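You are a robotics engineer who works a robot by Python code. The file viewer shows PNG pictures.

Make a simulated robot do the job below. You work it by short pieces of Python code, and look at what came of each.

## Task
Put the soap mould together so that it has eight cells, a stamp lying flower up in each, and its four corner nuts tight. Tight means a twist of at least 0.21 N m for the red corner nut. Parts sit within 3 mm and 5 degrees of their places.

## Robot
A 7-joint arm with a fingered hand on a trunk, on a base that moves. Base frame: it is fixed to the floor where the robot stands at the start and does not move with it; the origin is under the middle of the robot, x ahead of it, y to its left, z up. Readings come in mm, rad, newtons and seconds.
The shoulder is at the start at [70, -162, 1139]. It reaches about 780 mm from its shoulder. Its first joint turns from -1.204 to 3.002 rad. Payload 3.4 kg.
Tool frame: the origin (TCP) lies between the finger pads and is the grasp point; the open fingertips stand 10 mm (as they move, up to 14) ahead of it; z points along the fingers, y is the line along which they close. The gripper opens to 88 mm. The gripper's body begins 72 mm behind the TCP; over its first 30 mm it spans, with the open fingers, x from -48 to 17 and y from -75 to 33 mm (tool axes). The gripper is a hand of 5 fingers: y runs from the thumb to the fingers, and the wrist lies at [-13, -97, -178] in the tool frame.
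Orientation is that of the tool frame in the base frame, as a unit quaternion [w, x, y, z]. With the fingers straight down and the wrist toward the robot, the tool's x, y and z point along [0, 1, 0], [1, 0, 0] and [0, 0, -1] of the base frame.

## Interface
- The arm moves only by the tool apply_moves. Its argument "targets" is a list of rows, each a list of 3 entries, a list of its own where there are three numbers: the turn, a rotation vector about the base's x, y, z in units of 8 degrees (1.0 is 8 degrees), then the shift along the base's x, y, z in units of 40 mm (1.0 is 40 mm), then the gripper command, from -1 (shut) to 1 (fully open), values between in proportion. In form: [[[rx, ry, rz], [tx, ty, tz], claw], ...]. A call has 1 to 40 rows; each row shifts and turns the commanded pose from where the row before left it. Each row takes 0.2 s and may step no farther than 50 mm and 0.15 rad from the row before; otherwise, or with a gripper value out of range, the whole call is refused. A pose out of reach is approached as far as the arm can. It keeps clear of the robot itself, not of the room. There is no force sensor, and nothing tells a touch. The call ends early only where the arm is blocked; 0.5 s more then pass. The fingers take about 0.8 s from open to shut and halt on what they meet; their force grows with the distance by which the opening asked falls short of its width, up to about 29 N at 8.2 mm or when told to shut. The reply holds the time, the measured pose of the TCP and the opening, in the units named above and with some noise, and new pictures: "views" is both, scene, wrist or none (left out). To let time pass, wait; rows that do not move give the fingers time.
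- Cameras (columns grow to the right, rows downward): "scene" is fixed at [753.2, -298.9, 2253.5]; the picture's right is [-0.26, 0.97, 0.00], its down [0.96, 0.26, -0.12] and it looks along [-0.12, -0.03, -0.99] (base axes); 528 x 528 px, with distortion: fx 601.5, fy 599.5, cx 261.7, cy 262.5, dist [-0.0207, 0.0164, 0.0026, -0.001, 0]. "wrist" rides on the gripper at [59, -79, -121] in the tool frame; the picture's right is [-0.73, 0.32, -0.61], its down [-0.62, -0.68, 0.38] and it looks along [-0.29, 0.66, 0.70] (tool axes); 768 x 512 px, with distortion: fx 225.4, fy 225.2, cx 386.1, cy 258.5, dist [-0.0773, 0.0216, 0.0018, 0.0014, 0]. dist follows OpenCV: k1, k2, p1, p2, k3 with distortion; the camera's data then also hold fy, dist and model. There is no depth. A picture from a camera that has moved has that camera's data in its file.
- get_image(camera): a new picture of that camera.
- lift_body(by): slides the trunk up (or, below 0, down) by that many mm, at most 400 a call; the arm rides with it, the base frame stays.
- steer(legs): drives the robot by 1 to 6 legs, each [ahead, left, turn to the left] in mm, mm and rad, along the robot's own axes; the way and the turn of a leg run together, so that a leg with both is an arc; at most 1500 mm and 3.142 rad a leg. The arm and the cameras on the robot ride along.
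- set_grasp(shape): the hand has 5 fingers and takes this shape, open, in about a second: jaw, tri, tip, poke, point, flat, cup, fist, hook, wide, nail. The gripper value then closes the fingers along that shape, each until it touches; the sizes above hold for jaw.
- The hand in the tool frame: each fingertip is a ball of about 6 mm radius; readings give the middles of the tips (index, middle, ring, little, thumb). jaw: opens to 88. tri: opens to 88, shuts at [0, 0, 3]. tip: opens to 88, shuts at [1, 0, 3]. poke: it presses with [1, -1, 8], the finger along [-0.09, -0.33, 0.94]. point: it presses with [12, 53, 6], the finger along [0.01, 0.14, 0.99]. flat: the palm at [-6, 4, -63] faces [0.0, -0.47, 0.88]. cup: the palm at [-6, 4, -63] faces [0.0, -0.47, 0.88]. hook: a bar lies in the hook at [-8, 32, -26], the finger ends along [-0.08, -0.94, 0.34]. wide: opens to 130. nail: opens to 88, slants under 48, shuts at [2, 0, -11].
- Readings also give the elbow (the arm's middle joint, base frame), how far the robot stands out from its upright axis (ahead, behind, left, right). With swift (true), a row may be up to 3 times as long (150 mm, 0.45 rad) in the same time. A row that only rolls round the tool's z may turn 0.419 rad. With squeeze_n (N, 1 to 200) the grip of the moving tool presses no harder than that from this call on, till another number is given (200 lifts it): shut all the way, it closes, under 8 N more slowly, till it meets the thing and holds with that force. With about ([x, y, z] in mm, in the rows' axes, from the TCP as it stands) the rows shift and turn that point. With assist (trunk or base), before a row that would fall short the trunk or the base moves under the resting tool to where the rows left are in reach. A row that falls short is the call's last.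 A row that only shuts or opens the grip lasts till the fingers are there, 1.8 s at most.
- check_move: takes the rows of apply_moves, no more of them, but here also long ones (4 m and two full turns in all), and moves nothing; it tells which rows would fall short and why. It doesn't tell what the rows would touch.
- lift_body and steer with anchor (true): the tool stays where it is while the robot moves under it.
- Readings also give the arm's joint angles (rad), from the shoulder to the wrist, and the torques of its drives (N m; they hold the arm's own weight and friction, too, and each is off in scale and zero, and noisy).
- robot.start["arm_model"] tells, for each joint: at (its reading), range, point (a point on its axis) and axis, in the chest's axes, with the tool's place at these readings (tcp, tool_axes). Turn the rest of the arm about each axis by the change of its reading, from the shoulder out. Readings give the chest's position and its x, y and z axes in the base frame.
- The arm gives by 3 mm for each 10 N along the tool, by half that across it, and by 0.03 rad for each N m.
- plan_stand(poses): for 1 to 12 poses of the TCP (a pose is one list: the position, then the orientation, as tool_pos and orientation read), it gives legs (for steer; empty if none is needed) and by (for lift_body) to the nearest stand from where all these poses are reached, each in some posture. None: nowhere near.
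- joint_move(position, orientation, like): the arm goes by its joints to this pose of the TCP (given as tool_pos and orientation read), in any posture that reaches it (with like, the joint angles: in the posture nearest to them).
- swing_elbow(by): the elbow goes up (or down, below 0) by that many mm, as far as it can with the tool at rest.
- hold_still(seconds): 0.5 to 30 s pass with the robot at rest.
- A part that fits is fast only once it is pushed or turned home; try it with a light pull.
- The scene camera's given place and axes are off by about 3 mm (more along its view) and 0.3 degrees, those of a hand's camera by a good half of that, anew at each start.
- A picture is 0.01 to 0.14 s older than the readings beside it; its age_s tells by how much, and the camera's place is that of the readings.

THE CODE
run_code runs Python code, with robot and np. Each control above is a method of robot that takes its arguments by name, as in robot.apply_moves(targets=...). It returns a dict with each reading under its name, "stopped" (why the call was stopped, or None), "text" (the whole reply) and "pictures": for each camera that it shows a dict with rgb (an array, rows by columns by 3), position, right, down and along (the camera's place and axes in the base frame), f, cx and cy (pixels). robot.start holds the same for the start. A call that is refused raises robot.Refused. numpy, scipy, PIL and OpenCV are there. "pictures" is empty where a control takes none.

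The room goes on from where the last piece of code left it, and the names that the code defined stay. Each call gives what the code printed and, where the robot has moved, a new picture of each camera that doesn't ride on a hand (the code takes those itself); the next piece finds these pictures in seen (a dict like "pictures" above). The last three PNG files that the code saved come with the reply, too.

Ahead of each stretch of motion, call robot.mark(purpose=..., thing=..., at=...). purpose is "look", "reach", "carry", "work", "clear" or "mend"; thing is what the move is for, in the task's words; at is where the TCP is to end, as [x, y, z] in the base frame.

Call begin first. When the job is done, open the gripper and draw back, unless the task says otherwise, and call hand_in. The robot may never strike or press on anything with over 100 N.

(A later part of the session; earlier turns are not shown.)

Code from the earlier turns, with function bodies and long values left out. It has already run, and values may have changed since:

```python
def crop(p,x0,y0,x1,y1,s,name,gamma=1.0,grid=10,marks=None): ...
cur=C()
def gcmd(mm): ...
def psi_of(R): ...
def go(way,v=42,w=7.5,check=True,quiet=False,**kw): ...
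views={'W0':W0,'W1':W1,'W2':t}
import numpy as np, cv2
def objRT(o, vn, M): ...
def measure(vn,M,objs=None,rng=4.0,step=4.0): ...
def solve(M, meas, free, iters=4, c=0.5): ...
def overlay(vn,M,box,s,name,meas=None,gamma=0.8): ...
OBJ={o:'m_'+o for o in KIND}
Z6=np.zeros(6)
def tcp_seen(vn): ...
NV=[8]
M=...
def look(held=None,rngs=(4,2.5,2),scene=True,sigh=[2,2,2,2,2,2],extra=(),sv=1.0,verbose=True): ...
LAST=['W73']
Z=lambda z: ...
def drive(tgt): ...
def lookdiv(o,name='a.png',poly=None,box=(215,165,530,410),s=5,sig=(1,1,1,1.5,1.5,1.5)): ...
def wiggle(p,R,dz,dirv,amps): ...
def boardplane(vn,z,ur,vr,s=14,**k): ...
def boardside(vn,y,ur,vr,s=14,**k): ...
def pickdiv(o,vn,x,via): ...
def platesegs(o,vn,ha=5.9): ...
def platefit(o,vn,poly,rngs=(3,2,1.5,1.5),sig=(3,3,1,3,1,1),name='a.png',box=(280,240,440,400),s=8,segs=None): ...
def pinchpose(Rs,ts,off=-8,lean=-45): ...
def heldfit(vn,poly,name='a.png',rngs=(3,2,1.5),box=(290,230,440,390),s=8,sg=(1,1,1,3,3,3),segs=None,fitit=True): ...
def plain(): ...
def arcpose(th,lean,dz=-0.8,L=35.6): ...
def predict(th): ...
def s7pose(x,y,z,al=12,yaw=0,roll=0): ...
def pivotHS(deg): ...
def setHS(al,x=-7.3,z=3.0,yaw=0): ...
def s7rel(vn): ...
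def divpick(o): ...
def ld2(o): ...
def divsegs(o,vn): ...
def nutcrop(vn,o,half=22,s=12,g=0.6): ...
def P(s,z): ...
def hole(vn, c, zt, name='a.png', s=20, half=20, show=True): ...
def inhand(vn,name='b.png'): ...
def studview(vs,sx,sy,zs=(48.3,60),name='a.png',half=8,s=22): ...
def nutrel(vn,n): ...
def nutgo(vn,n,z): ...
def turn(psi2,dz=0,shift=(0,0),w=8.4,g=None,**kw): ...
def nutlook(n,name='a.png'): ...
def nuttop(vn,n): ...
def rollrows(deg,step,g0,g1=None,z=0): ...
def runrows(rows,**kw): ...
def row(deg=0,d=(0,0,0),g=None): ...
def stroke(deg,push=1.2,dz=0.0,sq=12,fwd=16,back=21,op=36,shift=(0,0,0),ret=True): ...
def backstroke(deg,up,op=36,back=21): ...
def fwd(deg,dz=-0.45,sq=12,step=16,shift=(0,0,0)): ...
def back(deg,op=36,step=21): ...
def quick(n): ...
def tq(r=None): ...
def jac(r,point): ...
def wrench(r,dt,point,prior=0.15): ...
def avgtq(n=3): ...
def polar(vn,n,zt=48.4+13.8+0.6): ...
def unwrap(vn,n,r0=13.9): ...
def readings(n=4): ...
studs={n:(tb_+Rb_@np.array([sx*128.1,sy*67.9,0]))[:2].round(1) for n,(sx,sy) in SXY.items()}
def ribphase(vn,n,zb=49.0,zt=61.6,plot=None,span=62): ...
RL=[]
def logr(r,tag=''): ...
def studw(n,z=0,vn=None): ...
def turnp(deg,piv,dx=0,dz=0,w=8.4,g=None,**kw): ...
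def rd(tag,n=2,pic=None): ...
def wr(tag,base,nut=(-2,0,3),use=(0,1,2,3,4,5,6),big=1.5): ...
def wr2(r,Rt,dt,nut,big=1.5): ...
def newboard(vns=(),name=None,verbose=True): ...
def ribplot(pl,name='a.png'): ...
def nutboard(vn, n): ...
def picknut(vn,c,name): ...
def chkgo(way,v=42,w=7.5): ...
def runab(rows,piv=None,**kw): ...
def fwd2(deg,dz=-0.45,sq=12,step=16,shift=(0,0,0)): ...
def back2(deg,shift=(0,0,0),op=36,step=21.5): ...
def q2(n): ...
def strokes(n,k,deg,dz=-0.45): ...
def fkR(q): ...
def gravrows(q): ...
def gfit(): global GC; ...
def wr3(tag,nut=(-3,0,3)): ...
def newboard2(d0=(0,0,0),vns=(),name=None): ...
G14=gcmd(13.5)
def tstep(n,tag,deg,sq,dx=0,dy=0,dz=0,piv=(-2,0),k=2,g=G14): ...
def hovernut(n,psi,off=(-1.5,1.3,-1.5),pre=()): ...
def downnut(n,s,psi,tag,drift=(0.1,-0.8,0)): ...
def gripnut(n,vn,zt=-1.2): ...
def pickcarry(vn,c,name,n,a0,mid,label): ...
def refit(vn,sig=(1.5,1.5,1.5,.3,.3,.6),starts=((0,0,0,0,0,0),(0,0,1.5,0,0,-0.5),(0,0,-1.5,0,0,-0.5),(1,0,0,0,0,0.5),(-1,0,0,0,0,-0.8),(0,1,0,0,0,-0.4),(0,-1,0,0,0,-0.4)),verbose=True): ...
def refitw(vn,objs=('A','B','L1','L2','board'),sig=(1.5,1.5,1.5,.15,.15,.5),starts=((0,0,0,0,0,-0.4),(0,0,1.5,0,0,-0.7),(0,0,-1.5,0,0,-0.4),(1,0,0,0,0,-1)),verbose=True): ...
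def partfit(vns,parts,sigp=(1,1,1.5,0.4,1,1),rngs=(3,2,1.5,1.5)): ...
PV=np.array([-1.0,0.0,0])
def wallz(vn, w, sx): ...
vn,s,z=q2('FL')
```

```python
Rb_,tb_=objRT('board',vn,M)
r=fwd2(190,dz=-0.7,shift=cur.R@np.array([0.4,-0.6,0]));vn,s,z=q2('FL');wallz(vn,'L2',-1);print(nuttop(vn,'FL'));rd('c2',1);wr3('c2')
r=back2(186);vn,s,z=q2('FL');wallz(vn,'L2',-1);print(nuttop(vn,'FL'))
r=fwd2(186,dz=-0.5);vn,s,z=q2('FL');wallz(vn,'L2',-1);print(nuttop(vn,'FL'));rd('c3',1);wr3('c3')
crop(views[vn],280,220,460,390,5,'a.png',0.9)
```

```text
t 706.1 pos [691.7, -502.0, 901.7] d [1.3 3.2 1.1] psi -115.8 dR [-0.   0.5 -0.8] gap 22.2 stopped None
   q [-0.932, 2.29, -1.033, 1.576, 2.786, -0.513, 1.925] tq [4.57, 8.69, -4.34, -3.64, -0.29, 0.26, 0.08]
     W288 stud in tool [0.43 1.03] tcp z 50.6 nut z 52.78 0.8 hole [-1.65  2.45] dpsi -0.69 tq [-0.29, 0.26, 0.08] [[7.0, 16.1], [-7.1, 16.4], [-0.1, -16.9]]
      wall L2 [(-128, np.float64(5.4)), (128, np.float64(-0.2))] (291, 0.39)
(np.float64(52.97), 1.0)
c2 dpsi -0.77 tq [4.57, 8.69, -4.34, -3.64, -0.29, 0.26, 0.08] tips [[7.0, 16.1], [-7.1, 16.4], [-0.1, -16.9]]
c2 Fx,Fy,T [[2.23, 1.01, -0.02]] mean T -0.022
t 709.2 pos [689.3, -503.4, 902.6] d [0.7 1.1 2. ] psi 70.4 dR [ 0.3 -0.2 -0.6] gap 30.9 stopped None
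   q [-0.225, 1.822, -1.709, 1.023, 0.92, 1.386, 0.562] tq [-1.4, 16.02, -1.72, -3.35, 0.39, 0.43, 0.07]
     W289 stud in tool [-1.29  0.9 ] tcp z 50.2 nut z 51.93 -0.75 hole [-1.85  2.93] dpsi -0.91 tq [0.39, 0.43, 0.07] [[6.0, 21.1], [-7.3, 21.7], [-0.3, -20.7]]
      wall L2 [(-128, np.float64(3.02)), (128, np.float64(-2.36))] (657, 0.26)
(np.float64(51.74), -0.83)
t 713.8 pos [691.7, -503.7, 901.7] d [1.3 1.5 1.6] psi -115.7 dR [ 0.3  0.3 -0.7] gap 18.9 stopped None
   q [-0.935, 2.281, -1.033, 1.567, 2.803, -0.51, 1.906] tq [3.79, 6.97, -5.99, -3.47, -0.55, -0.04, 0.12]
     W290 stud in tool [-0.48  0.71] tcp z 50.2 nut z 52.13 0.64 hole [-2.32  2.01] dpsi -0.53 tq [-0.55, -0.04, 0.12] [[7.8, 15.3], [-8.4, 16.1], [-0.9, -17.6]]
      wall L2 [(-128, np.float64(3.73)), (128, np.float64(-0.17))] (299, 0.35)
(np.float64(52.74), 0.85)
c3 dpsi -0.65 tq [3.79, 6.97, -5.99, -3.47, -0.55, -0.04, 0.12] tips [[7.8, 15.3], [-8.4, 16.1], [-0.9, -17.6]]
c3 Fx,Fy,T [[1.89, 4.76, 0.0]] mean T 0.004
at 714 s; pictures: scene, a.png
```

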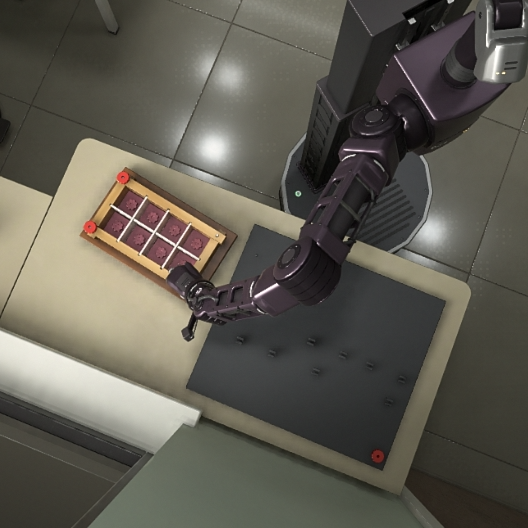

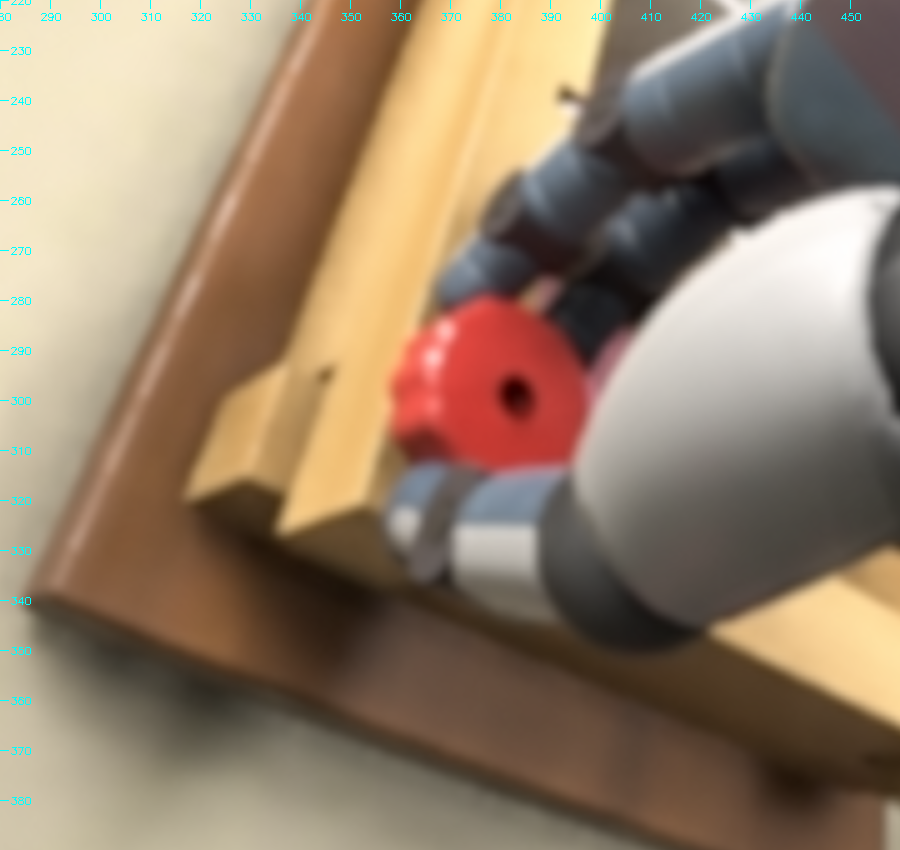

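```python
def setwall(w,lift_):
    k=OBJ[w];M[k][2]=1.0+lift_/2;M[k][5]=(1 if w=='L2' else -1)*np.degrees(lift_/256.)
def strokes2(n,w,k,deg,z,dz=-0.5,shift=(0,0,0)):
    for i in range(k):
        if back2(deg,shift=shift if i==0 else (0,0,0)) is None: return
        setwall(w,max(0,z-49.2));vn,s,z0=q2(n)
        if np.hypot(*(s[:2]-[-1.0,0]))>2.2: print('off centre');return
        if fwd2(deg,dz=dz) is None: return
        z-=deg/360;setwall(w,max(0,z-49.2));vn,s,z1=q2(n);tag='k%d'%NV[0];RL.append((tag,cur.r,cur.p.copy(),cur.R.copy()));f=wr3(tag)
        if np.hypot(*(s[:2]-[-1.0,0]))>2.2: print('off centre');return
        if f[2]>0.09: print('torque up');return vn
    return vn
M['b_L2'][:]=[0.46,67.78,2.72,0.12,-0.5,0.99]
sh=cur.R@np.array([0.2,0.8,0])+Z(0.4)
# move the hand by sh while keeping the roll axis on the stud
r=runab([row(0,(0,0,0),gcmd(36)),row(0,sh,gcmd(36))],squeeze_n=15);PV=np.array([-1.2,-0.8,0])
vn=strokes2('FL','L2',4,186,51.8)
crop(views[LAST[0]],280,220,460,390,5,'a.png',0.9)
```

```text
t 716.0 pos [691.6, -506.7, 902.3] d [ 1.3 -0.7  1.8] psi -115.8 dR [ 0.3  0.3 -0.8] gap 36.2 stopped None
   q [-0.932, 2.283, -1.038, 1.567, 2.803, -0.511, 1.904] tq [3.9, 8.62, -3.5, -2.65, -0.12, -0.06, 0.04]
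t 719.0 pos [691.2, -502.6, 902.4] d [2.6 1.1 1.9] psi 70.4 dR [ 0.1 -0.  -0.6] gap 32.1 stopped None
   q [-0.246, 1.824, -1.689, 1.025, 0.92, 1.386, 0.565] tq [-1.33, 15.11, -1.64, -3.86, 0.25, 0.45, 0.07]
     W291 stud in tool [-1.51 -0.06] tcp z 51.3 nut z 51.58 -0.54 hole [-1.48  0.82] dpsi -0.9 tq [0.25, 0.45, 0.07] [[7.0, 22.2], [-6.8, 22.4], [0.5, -21.9]]
t 723.0 pos [691.5, -504.0, 900.5] d [1.2 2.  0.5] psi -115.8 dR [-0.   0.4 -0.8] gap 20.0 stopped None
   q [-0.949, 2.285, -1.025, 1.569, 2.796, -0.506, 1.92] tq [4.34, 7.88, -3.88, -3.82, -0.23, 0.43, 0.09]
     W292 stud in tool [0.34 0.15] tcp z 50.0 nut z 52.12 0.64 hole [-1.55  1.58] dpsi -0.59 tq [-0.23, 0.43, 0.09] [[7.8, 15.0], [-6.7, 16.3], [0.0, -17.3]]
k293 Fx,Fy,T [[2.82, 0.2, -0.02]] mean T -0.024
t 726.1 pos [691.0, -503.1, 900.9] d [2.4 0.6 0.9] psi 70.7 dR [ 0.   0.  -0.3] gap 32.6 stopped None
   q [-0.253, 1.813, -1.684, 1.014, 0.922, 1.386, 0.564] tq [-1.32, 14.92, -1.55, -3.38, 0.29, 0.44, 0.06]
     W293 stud in tool [-0.56  0.18] tcp z 50.7 nut z 51.48 -0.54 hole [-0.77  1.36] dpsi -0.75 tq [0.29, 0.44, 0.06] [[7.8, 21.4], [-7.1, 21.2], [0.2, -20.4]]
t 730.0 pos [692.7, -503.8, 901.2] d [2.4 2.2 1.7] psi -115.8 dR [ 0.2  0.4 -0.8] gap 20.0 stopped None
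   q [-0.939, 2.283, -1.028, 1.567, 2.796, -0.511, 1.915] tq [4.68, 8.23, -4.01, -3.4, -0.26, 0.34, 0.07]
     W294 stud in tool [-0.21  0.25] tcp z 49.1 nut z 51.63 0.65 hole [-2.34  1.94] dpsi -0.71 tq [-0.26, 0.34, 0.07] [[6.9, 15.1], [-7.9, 15.5], [-0.7, -17.2]]
k295 Fx,Fy,T [[2.39, 0.48, -0.04]] mean T -0.035
t 733.4 pos [691.5, -504.5, 900.7] d [ 2.9 -0.8  1.2] psi 70.5 dR [-0.2 -0.2 -0.5] gap 31.1 stopped None
   q [-0.192, 1.831, -1.717, 1.028, 0.895, 1.372, 0.567] tq [-1.08, 15.74, -1.69, -3.48, 0.25, 0.6, 0.06]
     W295 stud in tool [-0.41  0.63] tcp z 49.6 nut z 50.77 -0.6 hole [-0.79  2.12] dpsi -0.64 tq [0.25, 0.6, 0.06] [[6.7, 21.4], [-7.8, 22.2], [-0.1, -23.3]]
t 736.9 pos [691.8, -502.9, 899.8] d [1.5 3.1 0.8] psi -115.5 dR [ 0.1  0.4 -0.5] gap 19.6 stopped None
   q [-0.956, 2.281, -1.018, 1.567, 2.796, -0.503, 1.922] tq [4.28, 8.15, -3.65, -3.98, -0.23, 0.37, 0.17]
     W296 stud in tool [0.33 0.22] tcp z 48.3 nut z 50.9 0.45 hole [-1.67  2.09] dpsi -0.47 tq [-0.23, 0.37, 0.17] [[7.6, 14.0], [-8.6, 16.3], [-1.4, -17.3]]
k297 Fx,Fy,T [[3.06, 1.08, 0.06]] mean T 0.058
t 740.0 pos [691.1, -502.9, 899.3] d [2.5 0.8 0.3] psi 70.9 dR [-0.  -0.1 -0.1] gap 32.8 stopped None
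   q [-0.22, 1.824, -1.7, 1.019, 0.901, 1.382, 0.569] tq [-0.61, 16.15, -1.95, -3.79, 0.29, 0.58, 0.04]
     W297 stud in tool [-1.   -0.03] tcp z 49.0 nut z 50.02 -0.58 hole [-1.28  1.34] dpsi -0.42 tq [0.29, 0.58, 0.04] [[7.4, 21.1], [-7.8, 22.6], [0.1, -21.2]]
t 744.0 pos [692.4, -502.5, 899.0] d [2.1 3.5 0.5] psi -115.5 dR [ 0.2  0.4 -0.5] gap 19.9 stopped None
   q [-0.956, 2.281, -1.019, 1.567, 2.806, -0.501, 1.909] tq [4.79, 8.43, -4.09, -3.31, -0.23, 0.1, 0.07]
     W298 stud in tool [0.35 0.56] tcp z 47.7 nut z 50.51 0.57 hole [-1.84  2.51] dpsi -0.46 tq [-0.23, 0.1, 0.07] [[8.1, 14.7], [-6.9, 15.8], [-0.8, -17.6]]
k299 Fx,Fy,T [[1.3, 0.66, 0.01]] mean T 0.005
at 744 s; pictures: scene, a.png
```

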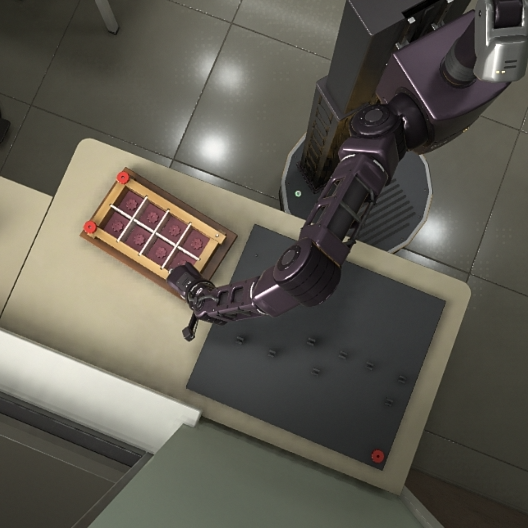

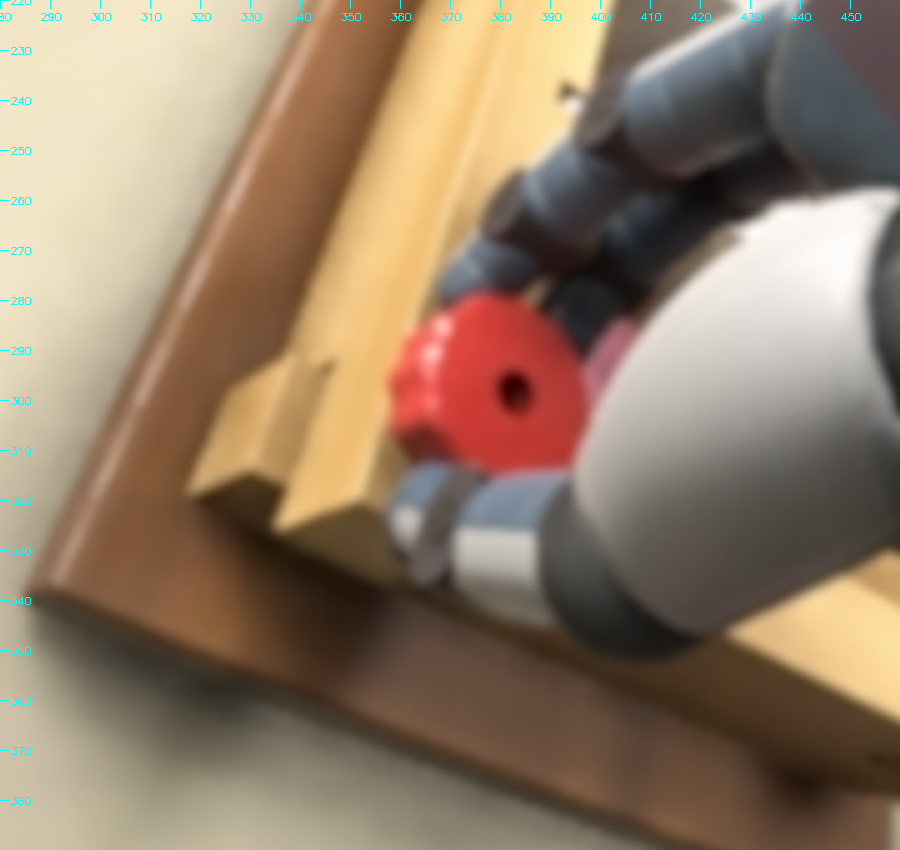

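```python
vn=strokes2('FL','L2',1,186,49.8,dz=-0.15)
if vn:
    r=back2(186);setwall('L2',0.1);vn,s,z=q2('FL');print(ribphase(vn,'FL'))
crop(views[LAST[0]],280,220,460,390,5,'b.png',0.9)
```

```text
t 747.1 pos [690.9, -503.5, 900.1] d [2.3 0.2 1.6] psi 70.8 dR [ 0.1 -0.  -0.2] gap 32.6 stopped None
   q [-0.211, 1.82, -1.705, 1.019, 0.899, 1.379, 0.571] tq [-1.31, 15.99, -1.71, -3.44, 0.39, 0.52, 0.03]
     W299 stud in tool [-0.87 -0.32] tcp z 48.1 nut z 49.5 -0.56 hole [-1.4   1.35] dpsi -0.77 tq [0.39, 0.52, 0.03] [[7.0, 21.6], [-6.5, 21.9], [-0.1, -21.4]]
t 751.2 pos [692.9, -503.8, 898.4] d [2.6 2.2 0.1] psi -115.1 dR [-0.   0.4 -0.1] gap 17.0 stopped None
   q [-0.955, 2.283, -1.019, 1.569, 2.789, -0.496, 1.922] tq [4.84, 8.24, -4.89, -3.17, -0.19, 0.09, 0.21]
     W300 stud in tool [-1.53  0.34] tcp z 48.0 nut z 50.39 0.66 hole [-3.6   1.96] dpsi -0.07 tq [-0.19, 0.09, 0.21] [[8.3, 13.3], [-8.9, 16.7], [-4.4, -16.7]]
k301 Fx,Fy,T [[2.05, 1.6, 0.14]] mean T 0.143
torque up
t 754.6 pos [691.4, -503.2, 899.8] d [2.8 0.5 1.5] psi 71.0 dR [-0.  -0.2 -0. ] gap 30.4 stopped None
   q [-0.236, 1.813, -1.691, 1.014, 0.911, 1.379, 0.56] tq [-1.33, 15.34, -1.98, -3.61, 0.27, 0.55, 0.04]
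     W301 stud in tool [-0.9  -0.85] tcp z 48.9 nut z 49.06 -0.52 hole [-0.85 -0.07] dpsi -0.64 tq [0.27, 0.55, 0.04] [[7.4, 21.7], [-6.5, 22.8], [0.5, -22.8]]
[(np.float64(18.1), np.float64(0.17), np.float64(0.1), np.float64(12.0)), (np.float64(27.1), np.float64(0.1), np.float64(0.09), np.float64(14.0))]
at 755 s; pictures: scene, b.png
```

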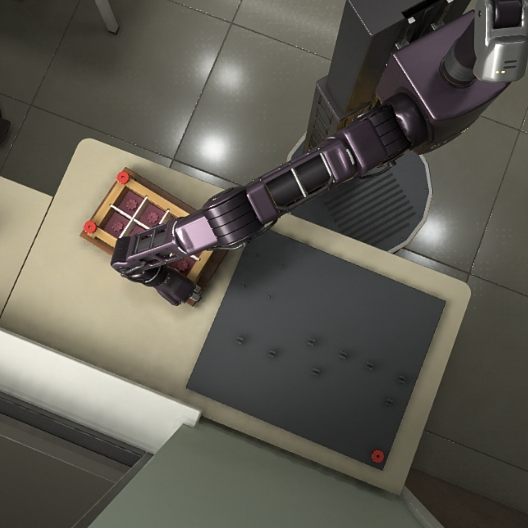

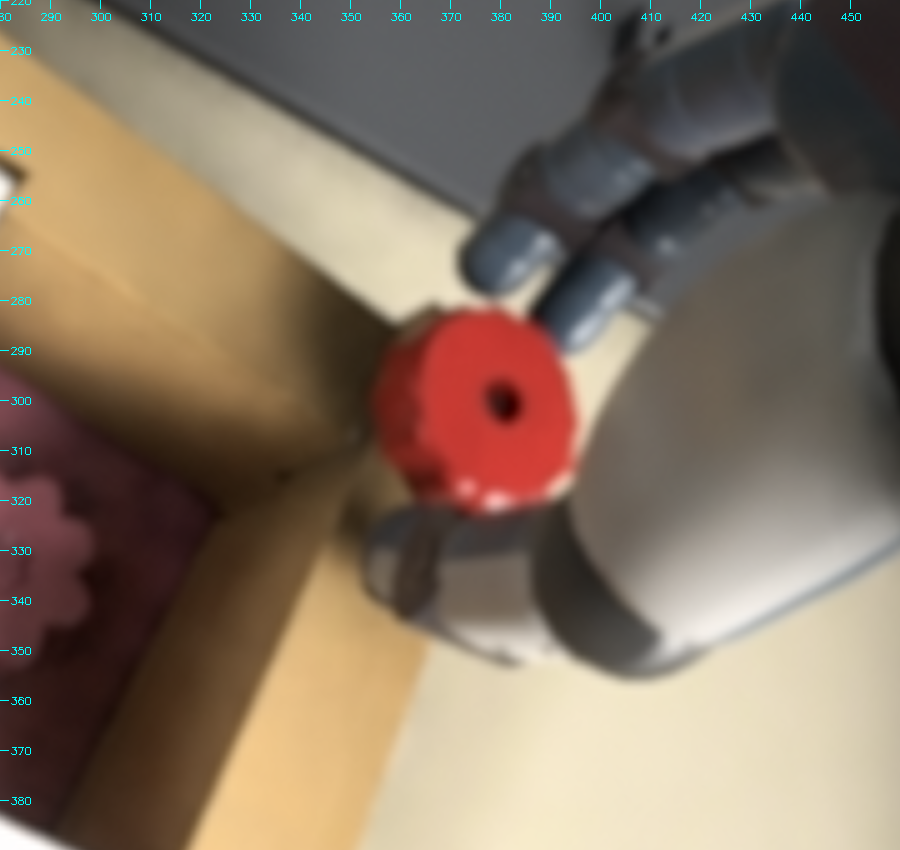

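```python
setwall('L2',0)
robot.mark(purpose='work',thing='red corner nut (far left): tighten',at=[float(cur.p[0]),float(cur.p[1]),float(cur.p[2]-1.7)])
rd('FLo',1);wr3('FLo')
sh=cur.R@np.array([0.5,0.0,1.7])
r=runrows([row(0,sh,gcmd(32)),row(0,(0,0,0),G14)],squeeze_n=18)
w=tstep('FL','FL16',-16,18,k=1)
if abs(w[0])<6 and cur.r['fingertips'][4][0]<1.5:
    w=tstep('FL','FL28',-12,20,k=1)
crop(views[LAST[0]],300,240,440,370,6,'a.png',0.8)
```

```text
FLo dpsi 0.00 tq [-1.33, 15.34, -1.98, -3.61, 0.27, 0.55, 0.04] tips [[7.4, 21.7], [-6.5, 22.8], [0.5, -22.8]]
FLo Fx,Fy,T [[0.43, 0.04, 0.01]] mean T 0.008
t 756.0 pos [690.6, -501.9, 898.7] d [2.4 1.6 2.1] psi 70.9 dR [ 0.1 -0.1 -0.1] gap 17.4 stopped None
   q [-0.236, 1.813, -1.688, 1.019, 0.911, 1.374, 0.559] tq [0.04, 14.6, -1.2, -3.54, 0.51, 0.68, 0.0]
FL16 dpsi -0.17 tq [-0.04, 15.65, -1.0, -3.07, 0.67, 0.72, 0.08] tips [[9.1, 14.0], [-8.3, 15.9], [-4.6, -16.7]]
      W302 stud in tool [-1.73 -0.71 -1.41] hole [-3.22  1.65 -1.93] v [-0.06  1.57  1.04  0.24  0.51 -0.33] dpsi -0.45
   gap [17.8]
FL16 Fx,Fy,T [[-0.32, 2.13, 0.07]] mean T 0.068
FL28 dpsi -0.03 tq [-0.39, 16.04, -1.16, -4.12, 0.9, 0.43, 0.16] tips [[7.0, 12.8], [-6.9, 16.6], [-2.7, -18.2]]
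      W303 stud in tool [-3.72 -0.2  -0.96] hole [-4.54  1.76 -1.87] v [ 0.69  0.73  1.07 -0.36 -0.13 -0.27] dpsi -0.19
   gap [16.9]
FL28 Fx,Fy,T [[-1.52, 1.76, 0.22]] mean T 0.220
at 758 s; pictures: scene, a.png
```

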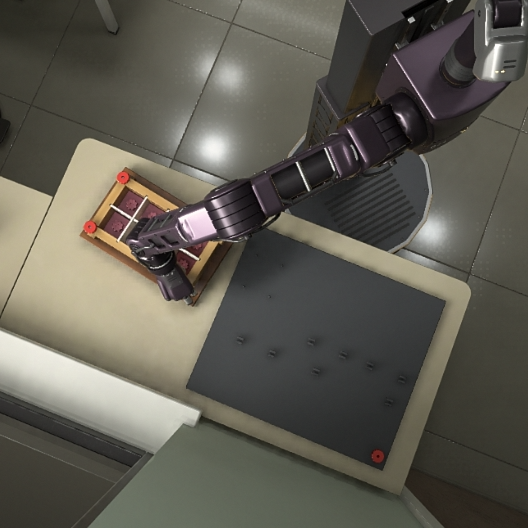

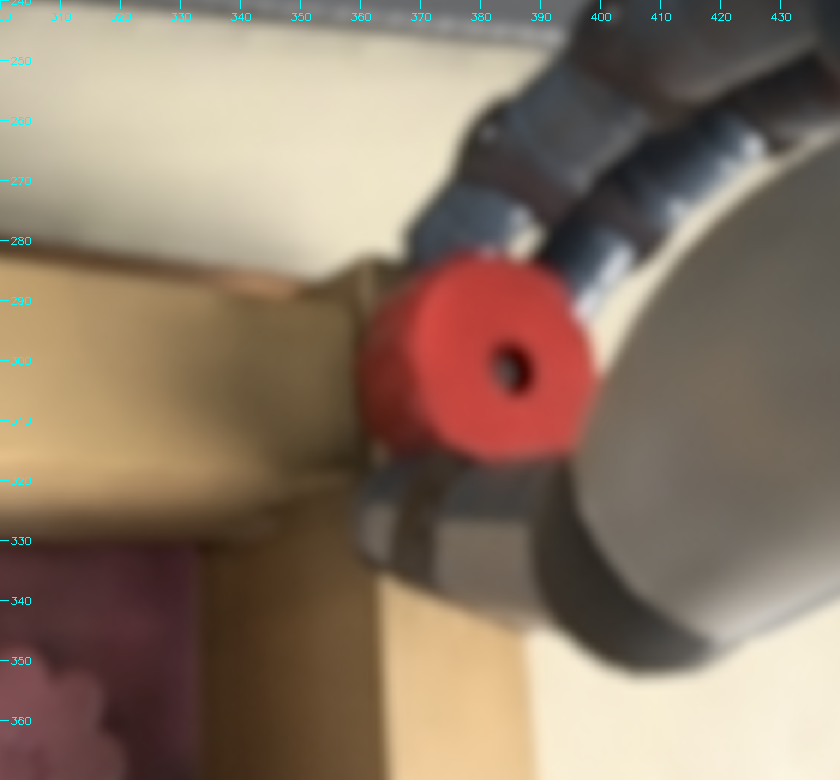

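```python
w=tstep('FL','FL36',-8,22,k=1)
crop(views[LAST[0]],300,240,440,370,6,'a.png',0.8)
```

```text
FL36 dpsi 0.13 tq [-0.78, 16.88, -1.63, -5.42, 1.36, -0.04, 0.01] tips [[6.6, 12.2], [-6.9, 16.6], [3.8, -15.6]]
      W304 stud in tool [-4.98 -0.45 -1.09] hole [-5.62  1.45 -1.89] v [-0.62  0.41 -0.19 -0.31 -0.   -0.17] dpsi 0.0
   gap [17.9]
FL36 Fx,Fy,T [[-5.47, 2.19, 0.18]] mean T 0.183
at 759 s; pictures: scene, a.png
```

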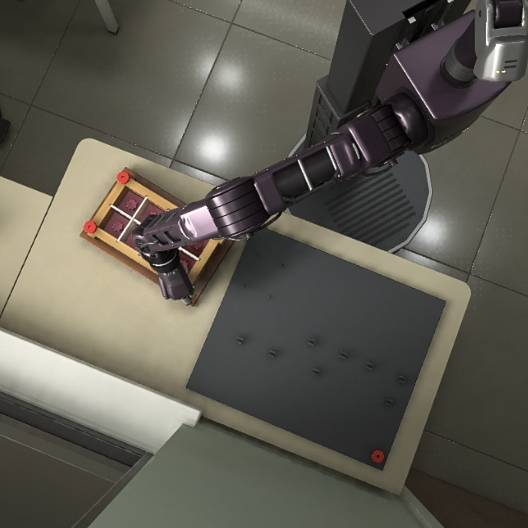

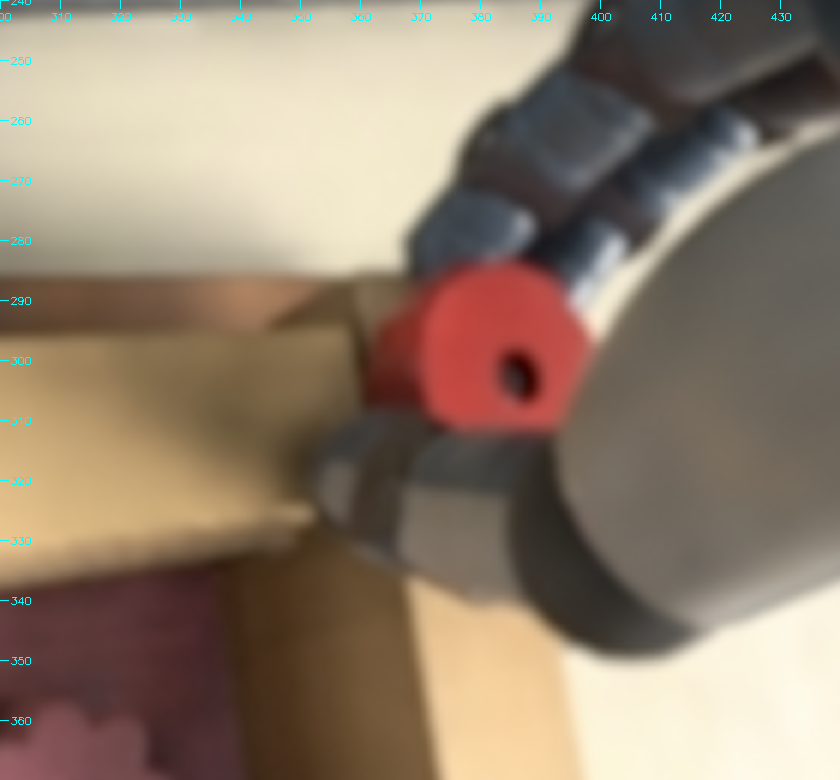

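```python
w=tstep('FL','FL48',-12,22,k=1,piv=(-2.5,0))
if cur.r['fingertips'][4][0]<4.5 and w[2]<0.28:
    w=tstep('FL','FL56',-8,22,k=1,piv=(-2.5,0))
crop(views[LAST[0]],300,240,440,370,6,'a.png',0.8)
```

```text
FL48 dpsi -0.16 tq [-1.38, 17.22, -2.85, -5.5, 1.05, -0.35, -0.07] tips [[6.5, 10.4], [-7.3, 17.3], [5.8, -13.3]]
      W305 stud in tool [-6.87 -1.02 -2.7 ] hole [ 8.88  3.13 -1.88] v [-1.55  2.27 -0.59 -0.12  0.23  0.44] dpsi 0.3
   gap [17.2]
FL48 Fx,Fy,T [[-5.95, 0.37, 0.12]] mean T 0.118
at 760 s; pictures: scene, a.png
```

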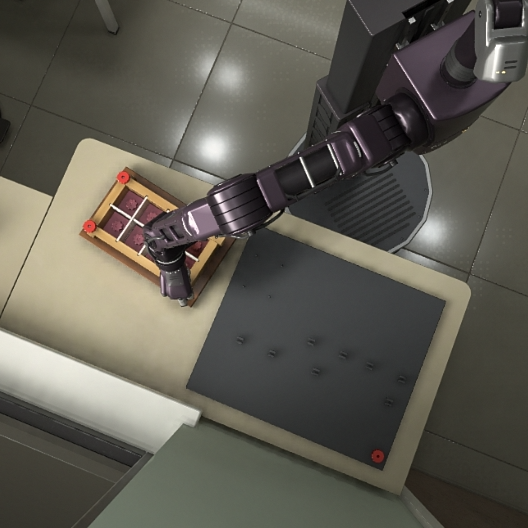

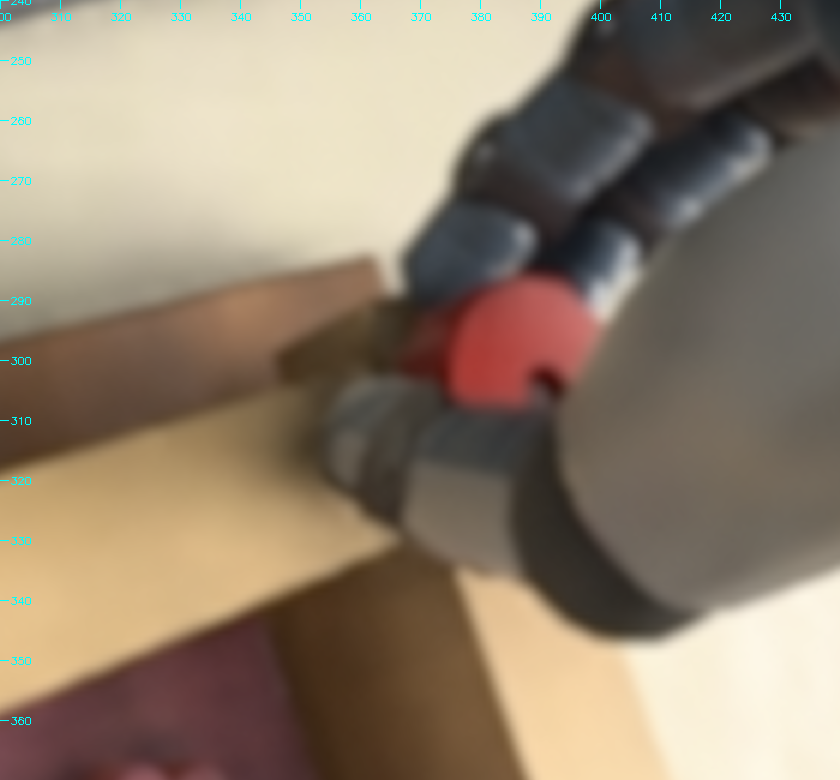

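```python
robot.mark(purpose='mend',thing='red corner nut (far left): regrip',at=[float(x) for x in cur.p])
r=runrows([row(0,(0,0,0),gcmd(44))],squeeze_n=22)
LAST[0]=None;vn=plain();sn=newboard2((0,0,0),[vn]);LAST[0]=vn
ps,Rs=tcp_seen(vn);s=Rs.T@(studw('FL',59.4,vn)-ps);print(s.round(2),psi_of(cur.R),ribphase(vn,'FL'),nuttop(vn,'FL'))
crop(views[vn],280,220,460,390,5,'b.png',0.9)
```

```text
t 761.2 pos [691.0, -502.0, 898.3] d [1.6 0.3 1.7] psi 22.7 dR [ 0.1  0.1 -0.3] gap 44.5 stopped None
   q [-0.113, 2.007, -1.754, 1.534, 1.407, 0.897, 0.726] tq [-1.04, 14.48, -1.7, -3.16, 0.32, 0.48, 0.0]
S307 [ 590.47 -608.1   839.79 -107.61] change [ 1.02 -1.13 -0.83] from start [ 2.   7.3 -7.5] {'S307': (356, 0.31)}
W306 {'W306': (446, 0.27)} [ 0.03 -0.26 -2.35 -0.53  0.13 -0.14]
[-5.99  0.55 -1.48] 22.99999999999987 [(np.float64(20.5), np.float64(0.06), np.float64(0.1), np.float64(12.7)), (np.float64(24.3), np.float64(0.19), np.float64(0.05), np.float64(12.9))] (np.float64(48.29), -0.35)
at 761 s; pictures: scene, b.png
```

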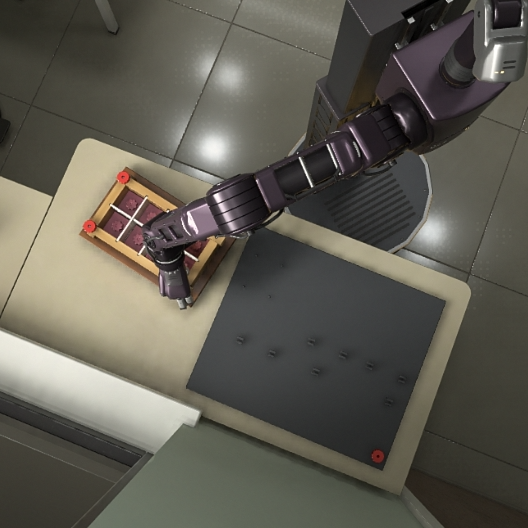

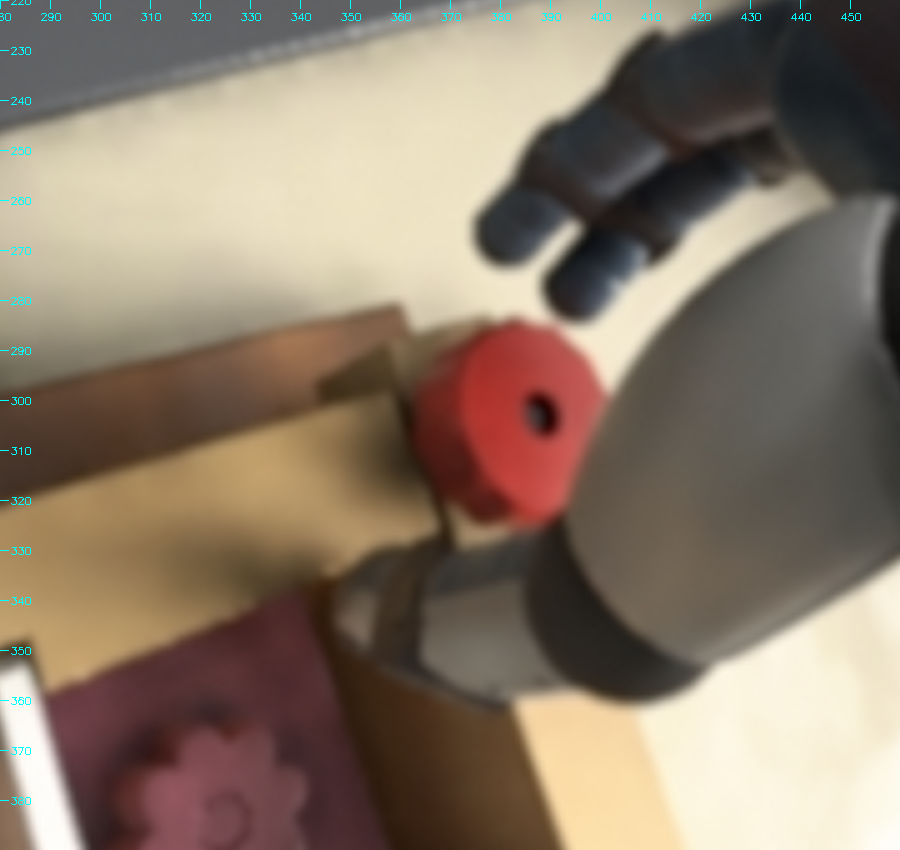

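```python
tgt=cur.p+cur.R@(s-np.array([-0.9,-0.5,-1.2]))
robot.mark(purpose='work',thing='red corner nut (far left): tighten',at=[float(x) for x in tgt])
r=go([(tgt,cur.R,gcmd(34))],squeeze_n=18,quiet=True);vn=rd('FLo2',1,'FL');wr3('FLo2');print(ribphase(vn,'FL'))
crop(views[vn],300,240,440,370,6,'b.png',0.8)
ps,Rs=tcp_seen(vn);s=Rs.T@(studw('FL',59.4,vn)-ps);sh=cur.R@(s-[-0.9,-0.5,-1.2]);print('shift',sh.round(2))
r=runrows(([row(0,sh,gcmd(34))] if np.linalg.norm(sh)>1.0 else [])+[row(0,(0,0,0),G14)],squeeze_n=18)
w=tstep('FL','FLb14',-14,18,k=1,piv=(-1.5,0))
if abs(w[0])<6 and cur.r['fingertips'][4][0]<0:
    w=tstep('FL','FLb22',-8,21,k=1,piv=(-1.5,0))
crop(views[LAST[0]],300,240,440,370,6,'a.png',0.8)
```

```text
FLo2 dpsi -0.32 tq [-1.32, 14.94, -1.83, -3.49, 0.24, 0.53, 0.05] tips [[7.1, 23.5], [-6.4, 23.1], [0.3, -22.0]]
      W308 stud in tool [-1.48 -1.06 -1.34] hole [-2.43  0.8  -1.89] v [ 0.23  0.73 -1.71 -0.48  0.1  -0.05] dpsi -0.35
FLo2 Fx,Fy,T [[0.81, -0.14, 0.01]] mean T 0.008
[(np.float64(23.7), np.float64(0.03), np.float64(0.08), np.float64(12.6)), (np.float64(29.7), np.float64(0.17), np.float64(0.06), np.float64(13.1))]
shift [-0.29 -0.75  0.14]
t 762.9 pos [692.8, -505.8, 898.0] d [0.5 0.7 1.1] psi 22.7 dR [ 0.   0.3 -0.3] gap 22.1 stopped None
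   q [-0.117, 1.998, -1.758, 1.506, 1.395, 0.906, 0.75] tq [-0.4, 15.83, -0.39, -3.8, 0.6, 0.83, 0.09]
FLb14 dpsi 0.01 tq [-0.36, 16.36, -1.01, -4.4, 0.99, 0.51, 0.04] tips [[7.5, 14.3], [-6.6, 16.3], [-4.4, -16.9]]
      W309 stud in tool [-0.68 -0.59 -1.78] hole [-3.33  2.18 -1.89] v [ 1.1  -0.13 -1.97 -0.29  0.18  0.32] dpsi 0.24
   gap [20.4]
FLb14 Fx,Fy,T [[-3.02, 4.0, 0.11]] mean T 0.106
FLb22 dpsi 0.30 tq [-0.67, 16.71, -0.99, -5.38, 1.13, 0.59, 0.16] tips [[7.6, 14.1], [-7.7, 16.2], [-4.6, -17.2]]
      W310 stud in tool [-1.25 -0.77 -1.19] hole [-3.78  2.22 -1.91] v [ 2.35 -0.25 -0.96  0.    0.14 -0.28] dpsi 0.15
   gap [19.4]
FLb22 Fx,Fy,T [[-3.18, 5.04, 0.25]] mean T 0.254
at 764 s; pictures: scene, b.png, a.png
```

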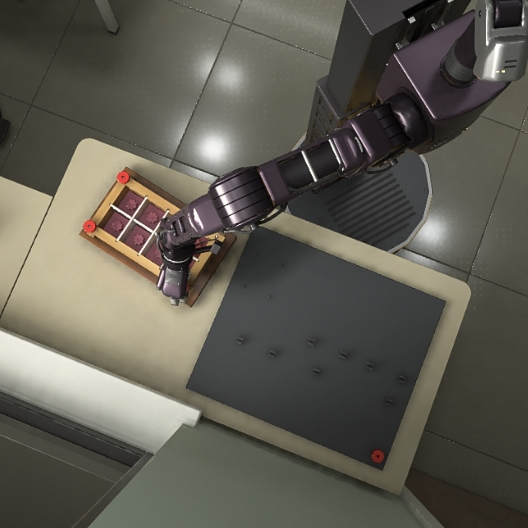

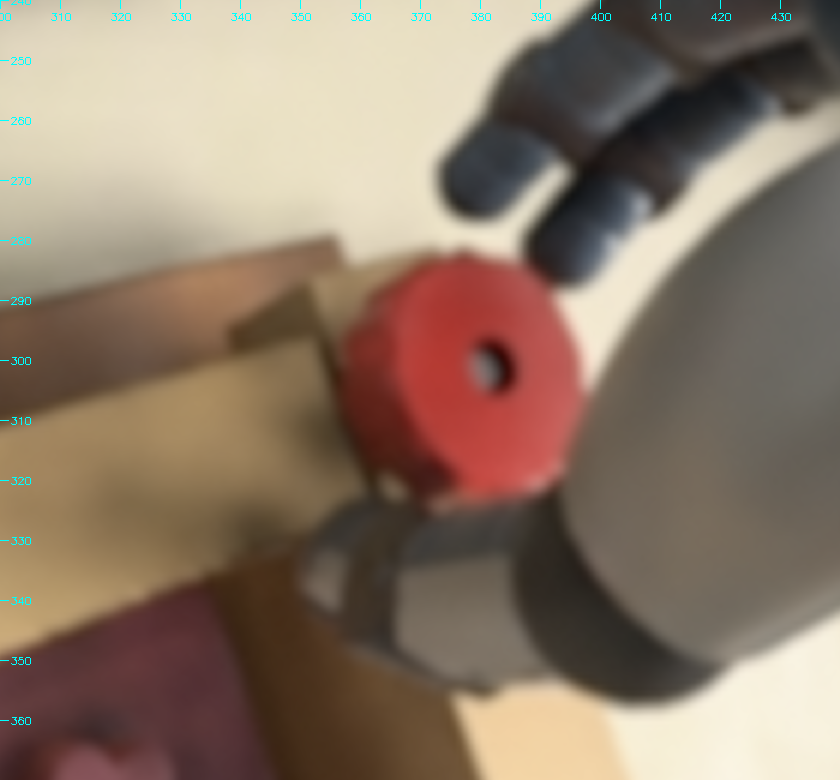

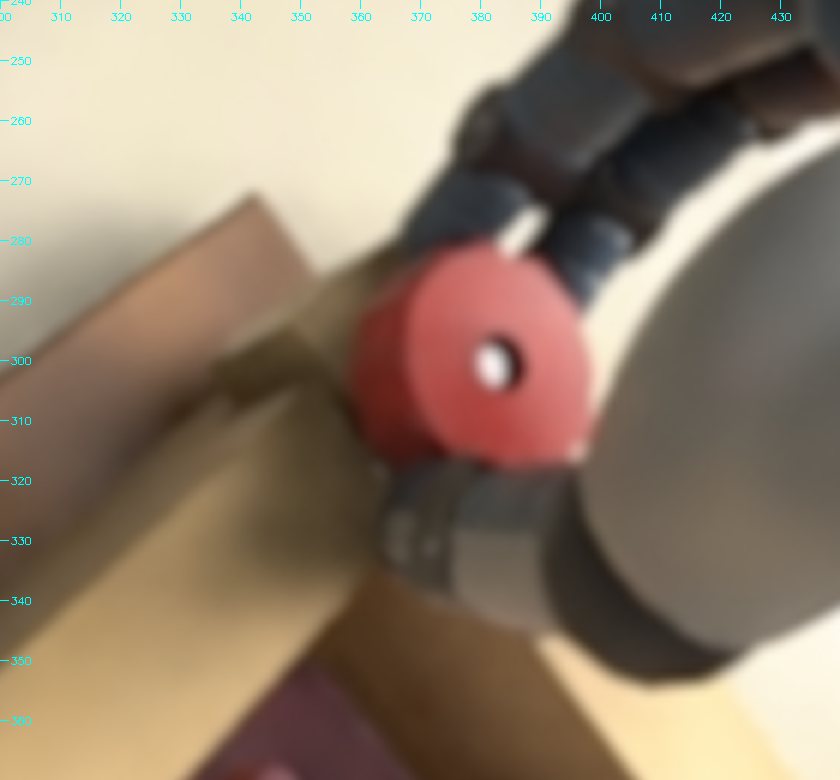

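```python
w=tstep('FL','FLb28',-6,23,dy=-0.7,k=1,piv=(-1.5,0))
crop(views[LAST[0]],300,240,440,370,6,'a.png',0.8)
if cur.r['fingertips'][4][0]<-2.5 and w[2]<0.33:
    rd('FLb28b',2);wr3('FLb28b')
```

```text
FLb28 dpsi 0.22 tq [-0.02, 13.33, 0.64, -2.24, 0.38, 1.17, 0.3] tips [[8.3, 16.0], [-9.7, 14.2], [-3.0, -16.2]]
      W311 stud in tool [ 2.17 -0.65 -1.62] hole [-0.38  2.63 -1.91] v [ 0.82 -0.55 -0.87 -0.08  0.11 -0.18] dpsi -0.02
   gap [18.9]
FLb28 Fx,Fy,T [[3.39, 2.51, 0.19]] mean T 0.194
FLb28b dpsi 0.22 tq [-0.02, 13.33, 0.64, -2.24, 0.38, 1.17, 0.3] tips [[8.3, 16.0], [-9.7, 14.2], [-3.0, -16.2]]
FLb28b dpsi 0.22 tq [0.21, 13.95, 0.94, -2.3, 0.31, 1.13, 0.35] tips [[6.9, 15.9], [-9.7, 14.2], [-3.0, -16.2]]
FLb28b Fx,Fy,T [[3.39, 2.51, 0.19], [4.12, 1.67, 0.24]] mean T 0.215
at 766 s; pictures: scene, a.png
```

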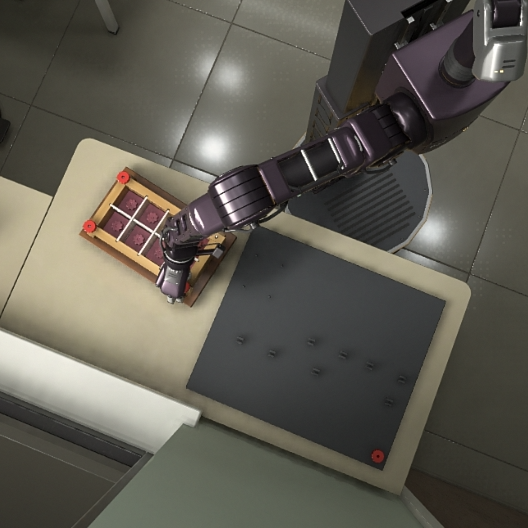

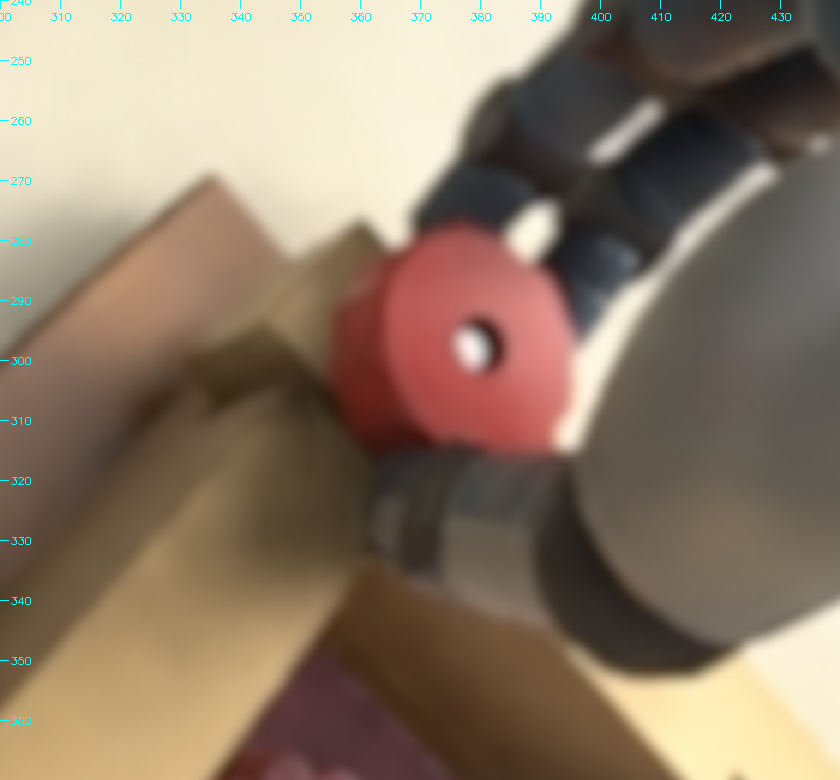

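```python
w=tstep('FL','FLb36',-8,23,k=1,piv=(-0.5,0))
if cur.r['fingertips'][4][0]<-2 and w[2]<0.29 and abs(w[0])<6:
    w=tstep('FL','FLb42',-6,23,k=1,piv=(-1,0))
crop(views[LAST[0]],300,240,440,370,6,'a.png',0.8)
```

```text
FLb36 dpsi 0.41 tq [0.7, 14.58, 1.36, -2.25, 0.36, 1.36, 0.45] tips [[6.9, 15.9], [-9.7, 14.2], [-3.9, -16.7]]
      W312 stud in tool [ 2.09 -0.65 -1.48] hole [-0.26  2.66 -1.91] v [ 0.9  -0.29 -1.66 -0.28  0.07 -0.26] dpsi 0.25
   gap [19.5]
FLb36 Fx,Fy,T [[5.18, 2.59, 0.31]] mean T 0.311
at 766 s; pictures: scene, a.png
```

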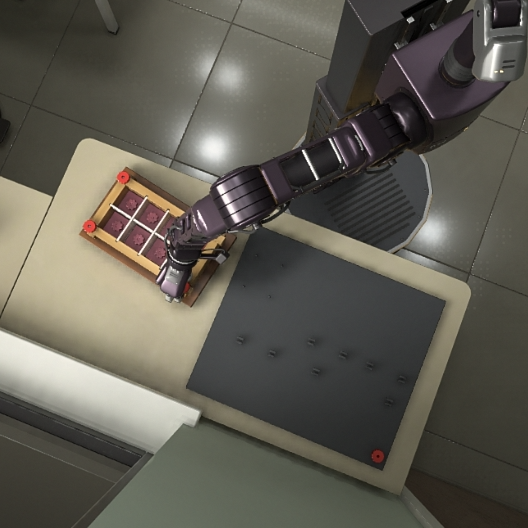

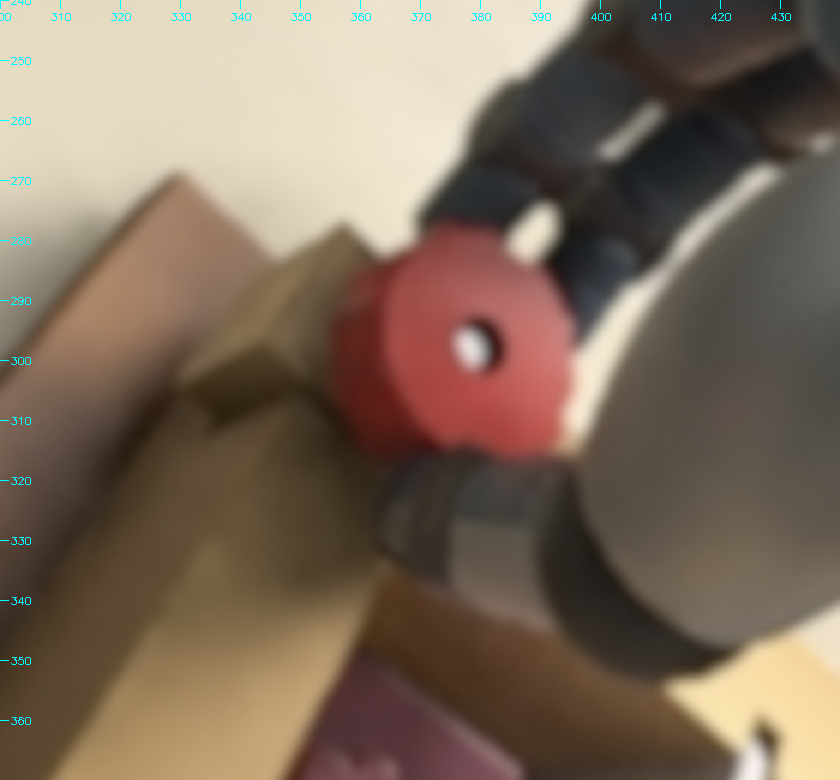

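```python
rd('FLb36b',2);wr3('FLb36b',nut=(1.5,0,3))
robot.mark(purpose='clear',thing='red corner nut (far left)',at=[float(cur.p[0]),float(cur.p[1]),945.0])
r=runrows([row(0,(0,0,0),gcmd(42))],squeeze_n=22);rd('FLo3',1);wr3('FLo3',nut=(1.5,0,3));wr('FLb36b','FLo3',nut=(1.5,0,3))
r=go([(cur.p+Z(24),cur.R,gcmd(42),24)],squeeze_n=22)
sn=newboard2((0,0,0),[],None);LAST[0]=None
vn=look(None,scene=False);print(ribphase(vn,'FL'));wallz(vn,'L2',-1);crop(views[vn],280,220,460,390,5,'a.png',0.9);print(studs,cur.p,psi_of(cur.R))
```

```text
FLb36b dpsi 0.41 tq [0.7, 14.58, 1.36, -2.25, 0.36, 1.36, 0.45] tips [[6.9, 15.9], [-9.7, 14.2], [-3.9, -16.7]]
FLb36b dpsi 0.41 tq [0.91, 14.16, 1.62, -2.26, 0.28, 1.37, 0.52] tips [[6.9, 15.9], [-9.7, 14.2], [-3.9, -16.7]]
FLb36b Fx,Fy,T [[5.18, 2.59, 0.3], [6.39, 1.78, 0.35]] mean T 0.325
t 768.3 pos [694.4, -504.7, 897.8] d [2.  1.7 0.9] psi -13.1 dR [-0.2  0.1 -0.1] gap 41.9 stopped None
   q [-0.087, 2.103, -1.653, 1.785, 2.053, 0.546, 0.607] tq [-0.73, 13.71, -1.25, -2.89, 0.2, 0.49, 0.02]
FLo3 dpsi -0.07 tq [-0.73, 13.71, -1.25, -2.89, 0.2, 0.49, 0.02] tips [[7.8, 26.4], [-7.9, 27.5], [0.5, -27.6]]
FLo3 Fx,Fy,T [[0.09, -0.05, -0.0]] mean T -0.002
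FLb36b F [ 5.7  1.6 -1.1] T 0.327 +- 0.038 res [ 0.1  -0.43 -0.15 -0.17 -0.    0.    0.  ]
t 769.1 pos [694.7, -506.0, 922.7] d [2.3 0.4 1.8] psi -13.1 dR [-0.3  0.  -0.1] gap 41.9 stopped None
   q [-0.068, 2.175, -1.663, 1.815, 1.983, 0.52, 0.672] tq [-0.21, 13.27, -1.34, -3.3, 0.15, 0.45, 0.05]
S313 [ 590.57 -608.14  839.79 -107.65] change [ 0.09 -0.04 -0.05] from start [ 2.1  7.3 -7.5] {'S313': (400, 0.3)}
W314 {'W314': (420, 0.31)} {'W314': 0} [328]
   v_W314 [ 0.03 -0.68 -0.41 -0.31  0.04 -0.28] [0.14 0.13 0.28 0.06 0.1  0.04]
[(np.float64(21.6), np.float64(0.06), np.float64(0.07), np.float64(12.2)), (np.float64(20.8), np.float64(0.19), np.float64(0.03), np.float64(14.2))]
      wall L2 [(-128, np.float64(1.72)), (128, np.float64(0.82))] (414, 0.26)
{'NL': array([ 564.7, -465.5]), 'FL': array([ 694.1, -506.7]), 'NR': array([ 487. , -709.6]), 'FR': array([ 616.4, -750.8])} [ 692.41891852 -506.37425545  920.91278878] -13.000000000000131
at 769 s; pictures: scene, a.png
```

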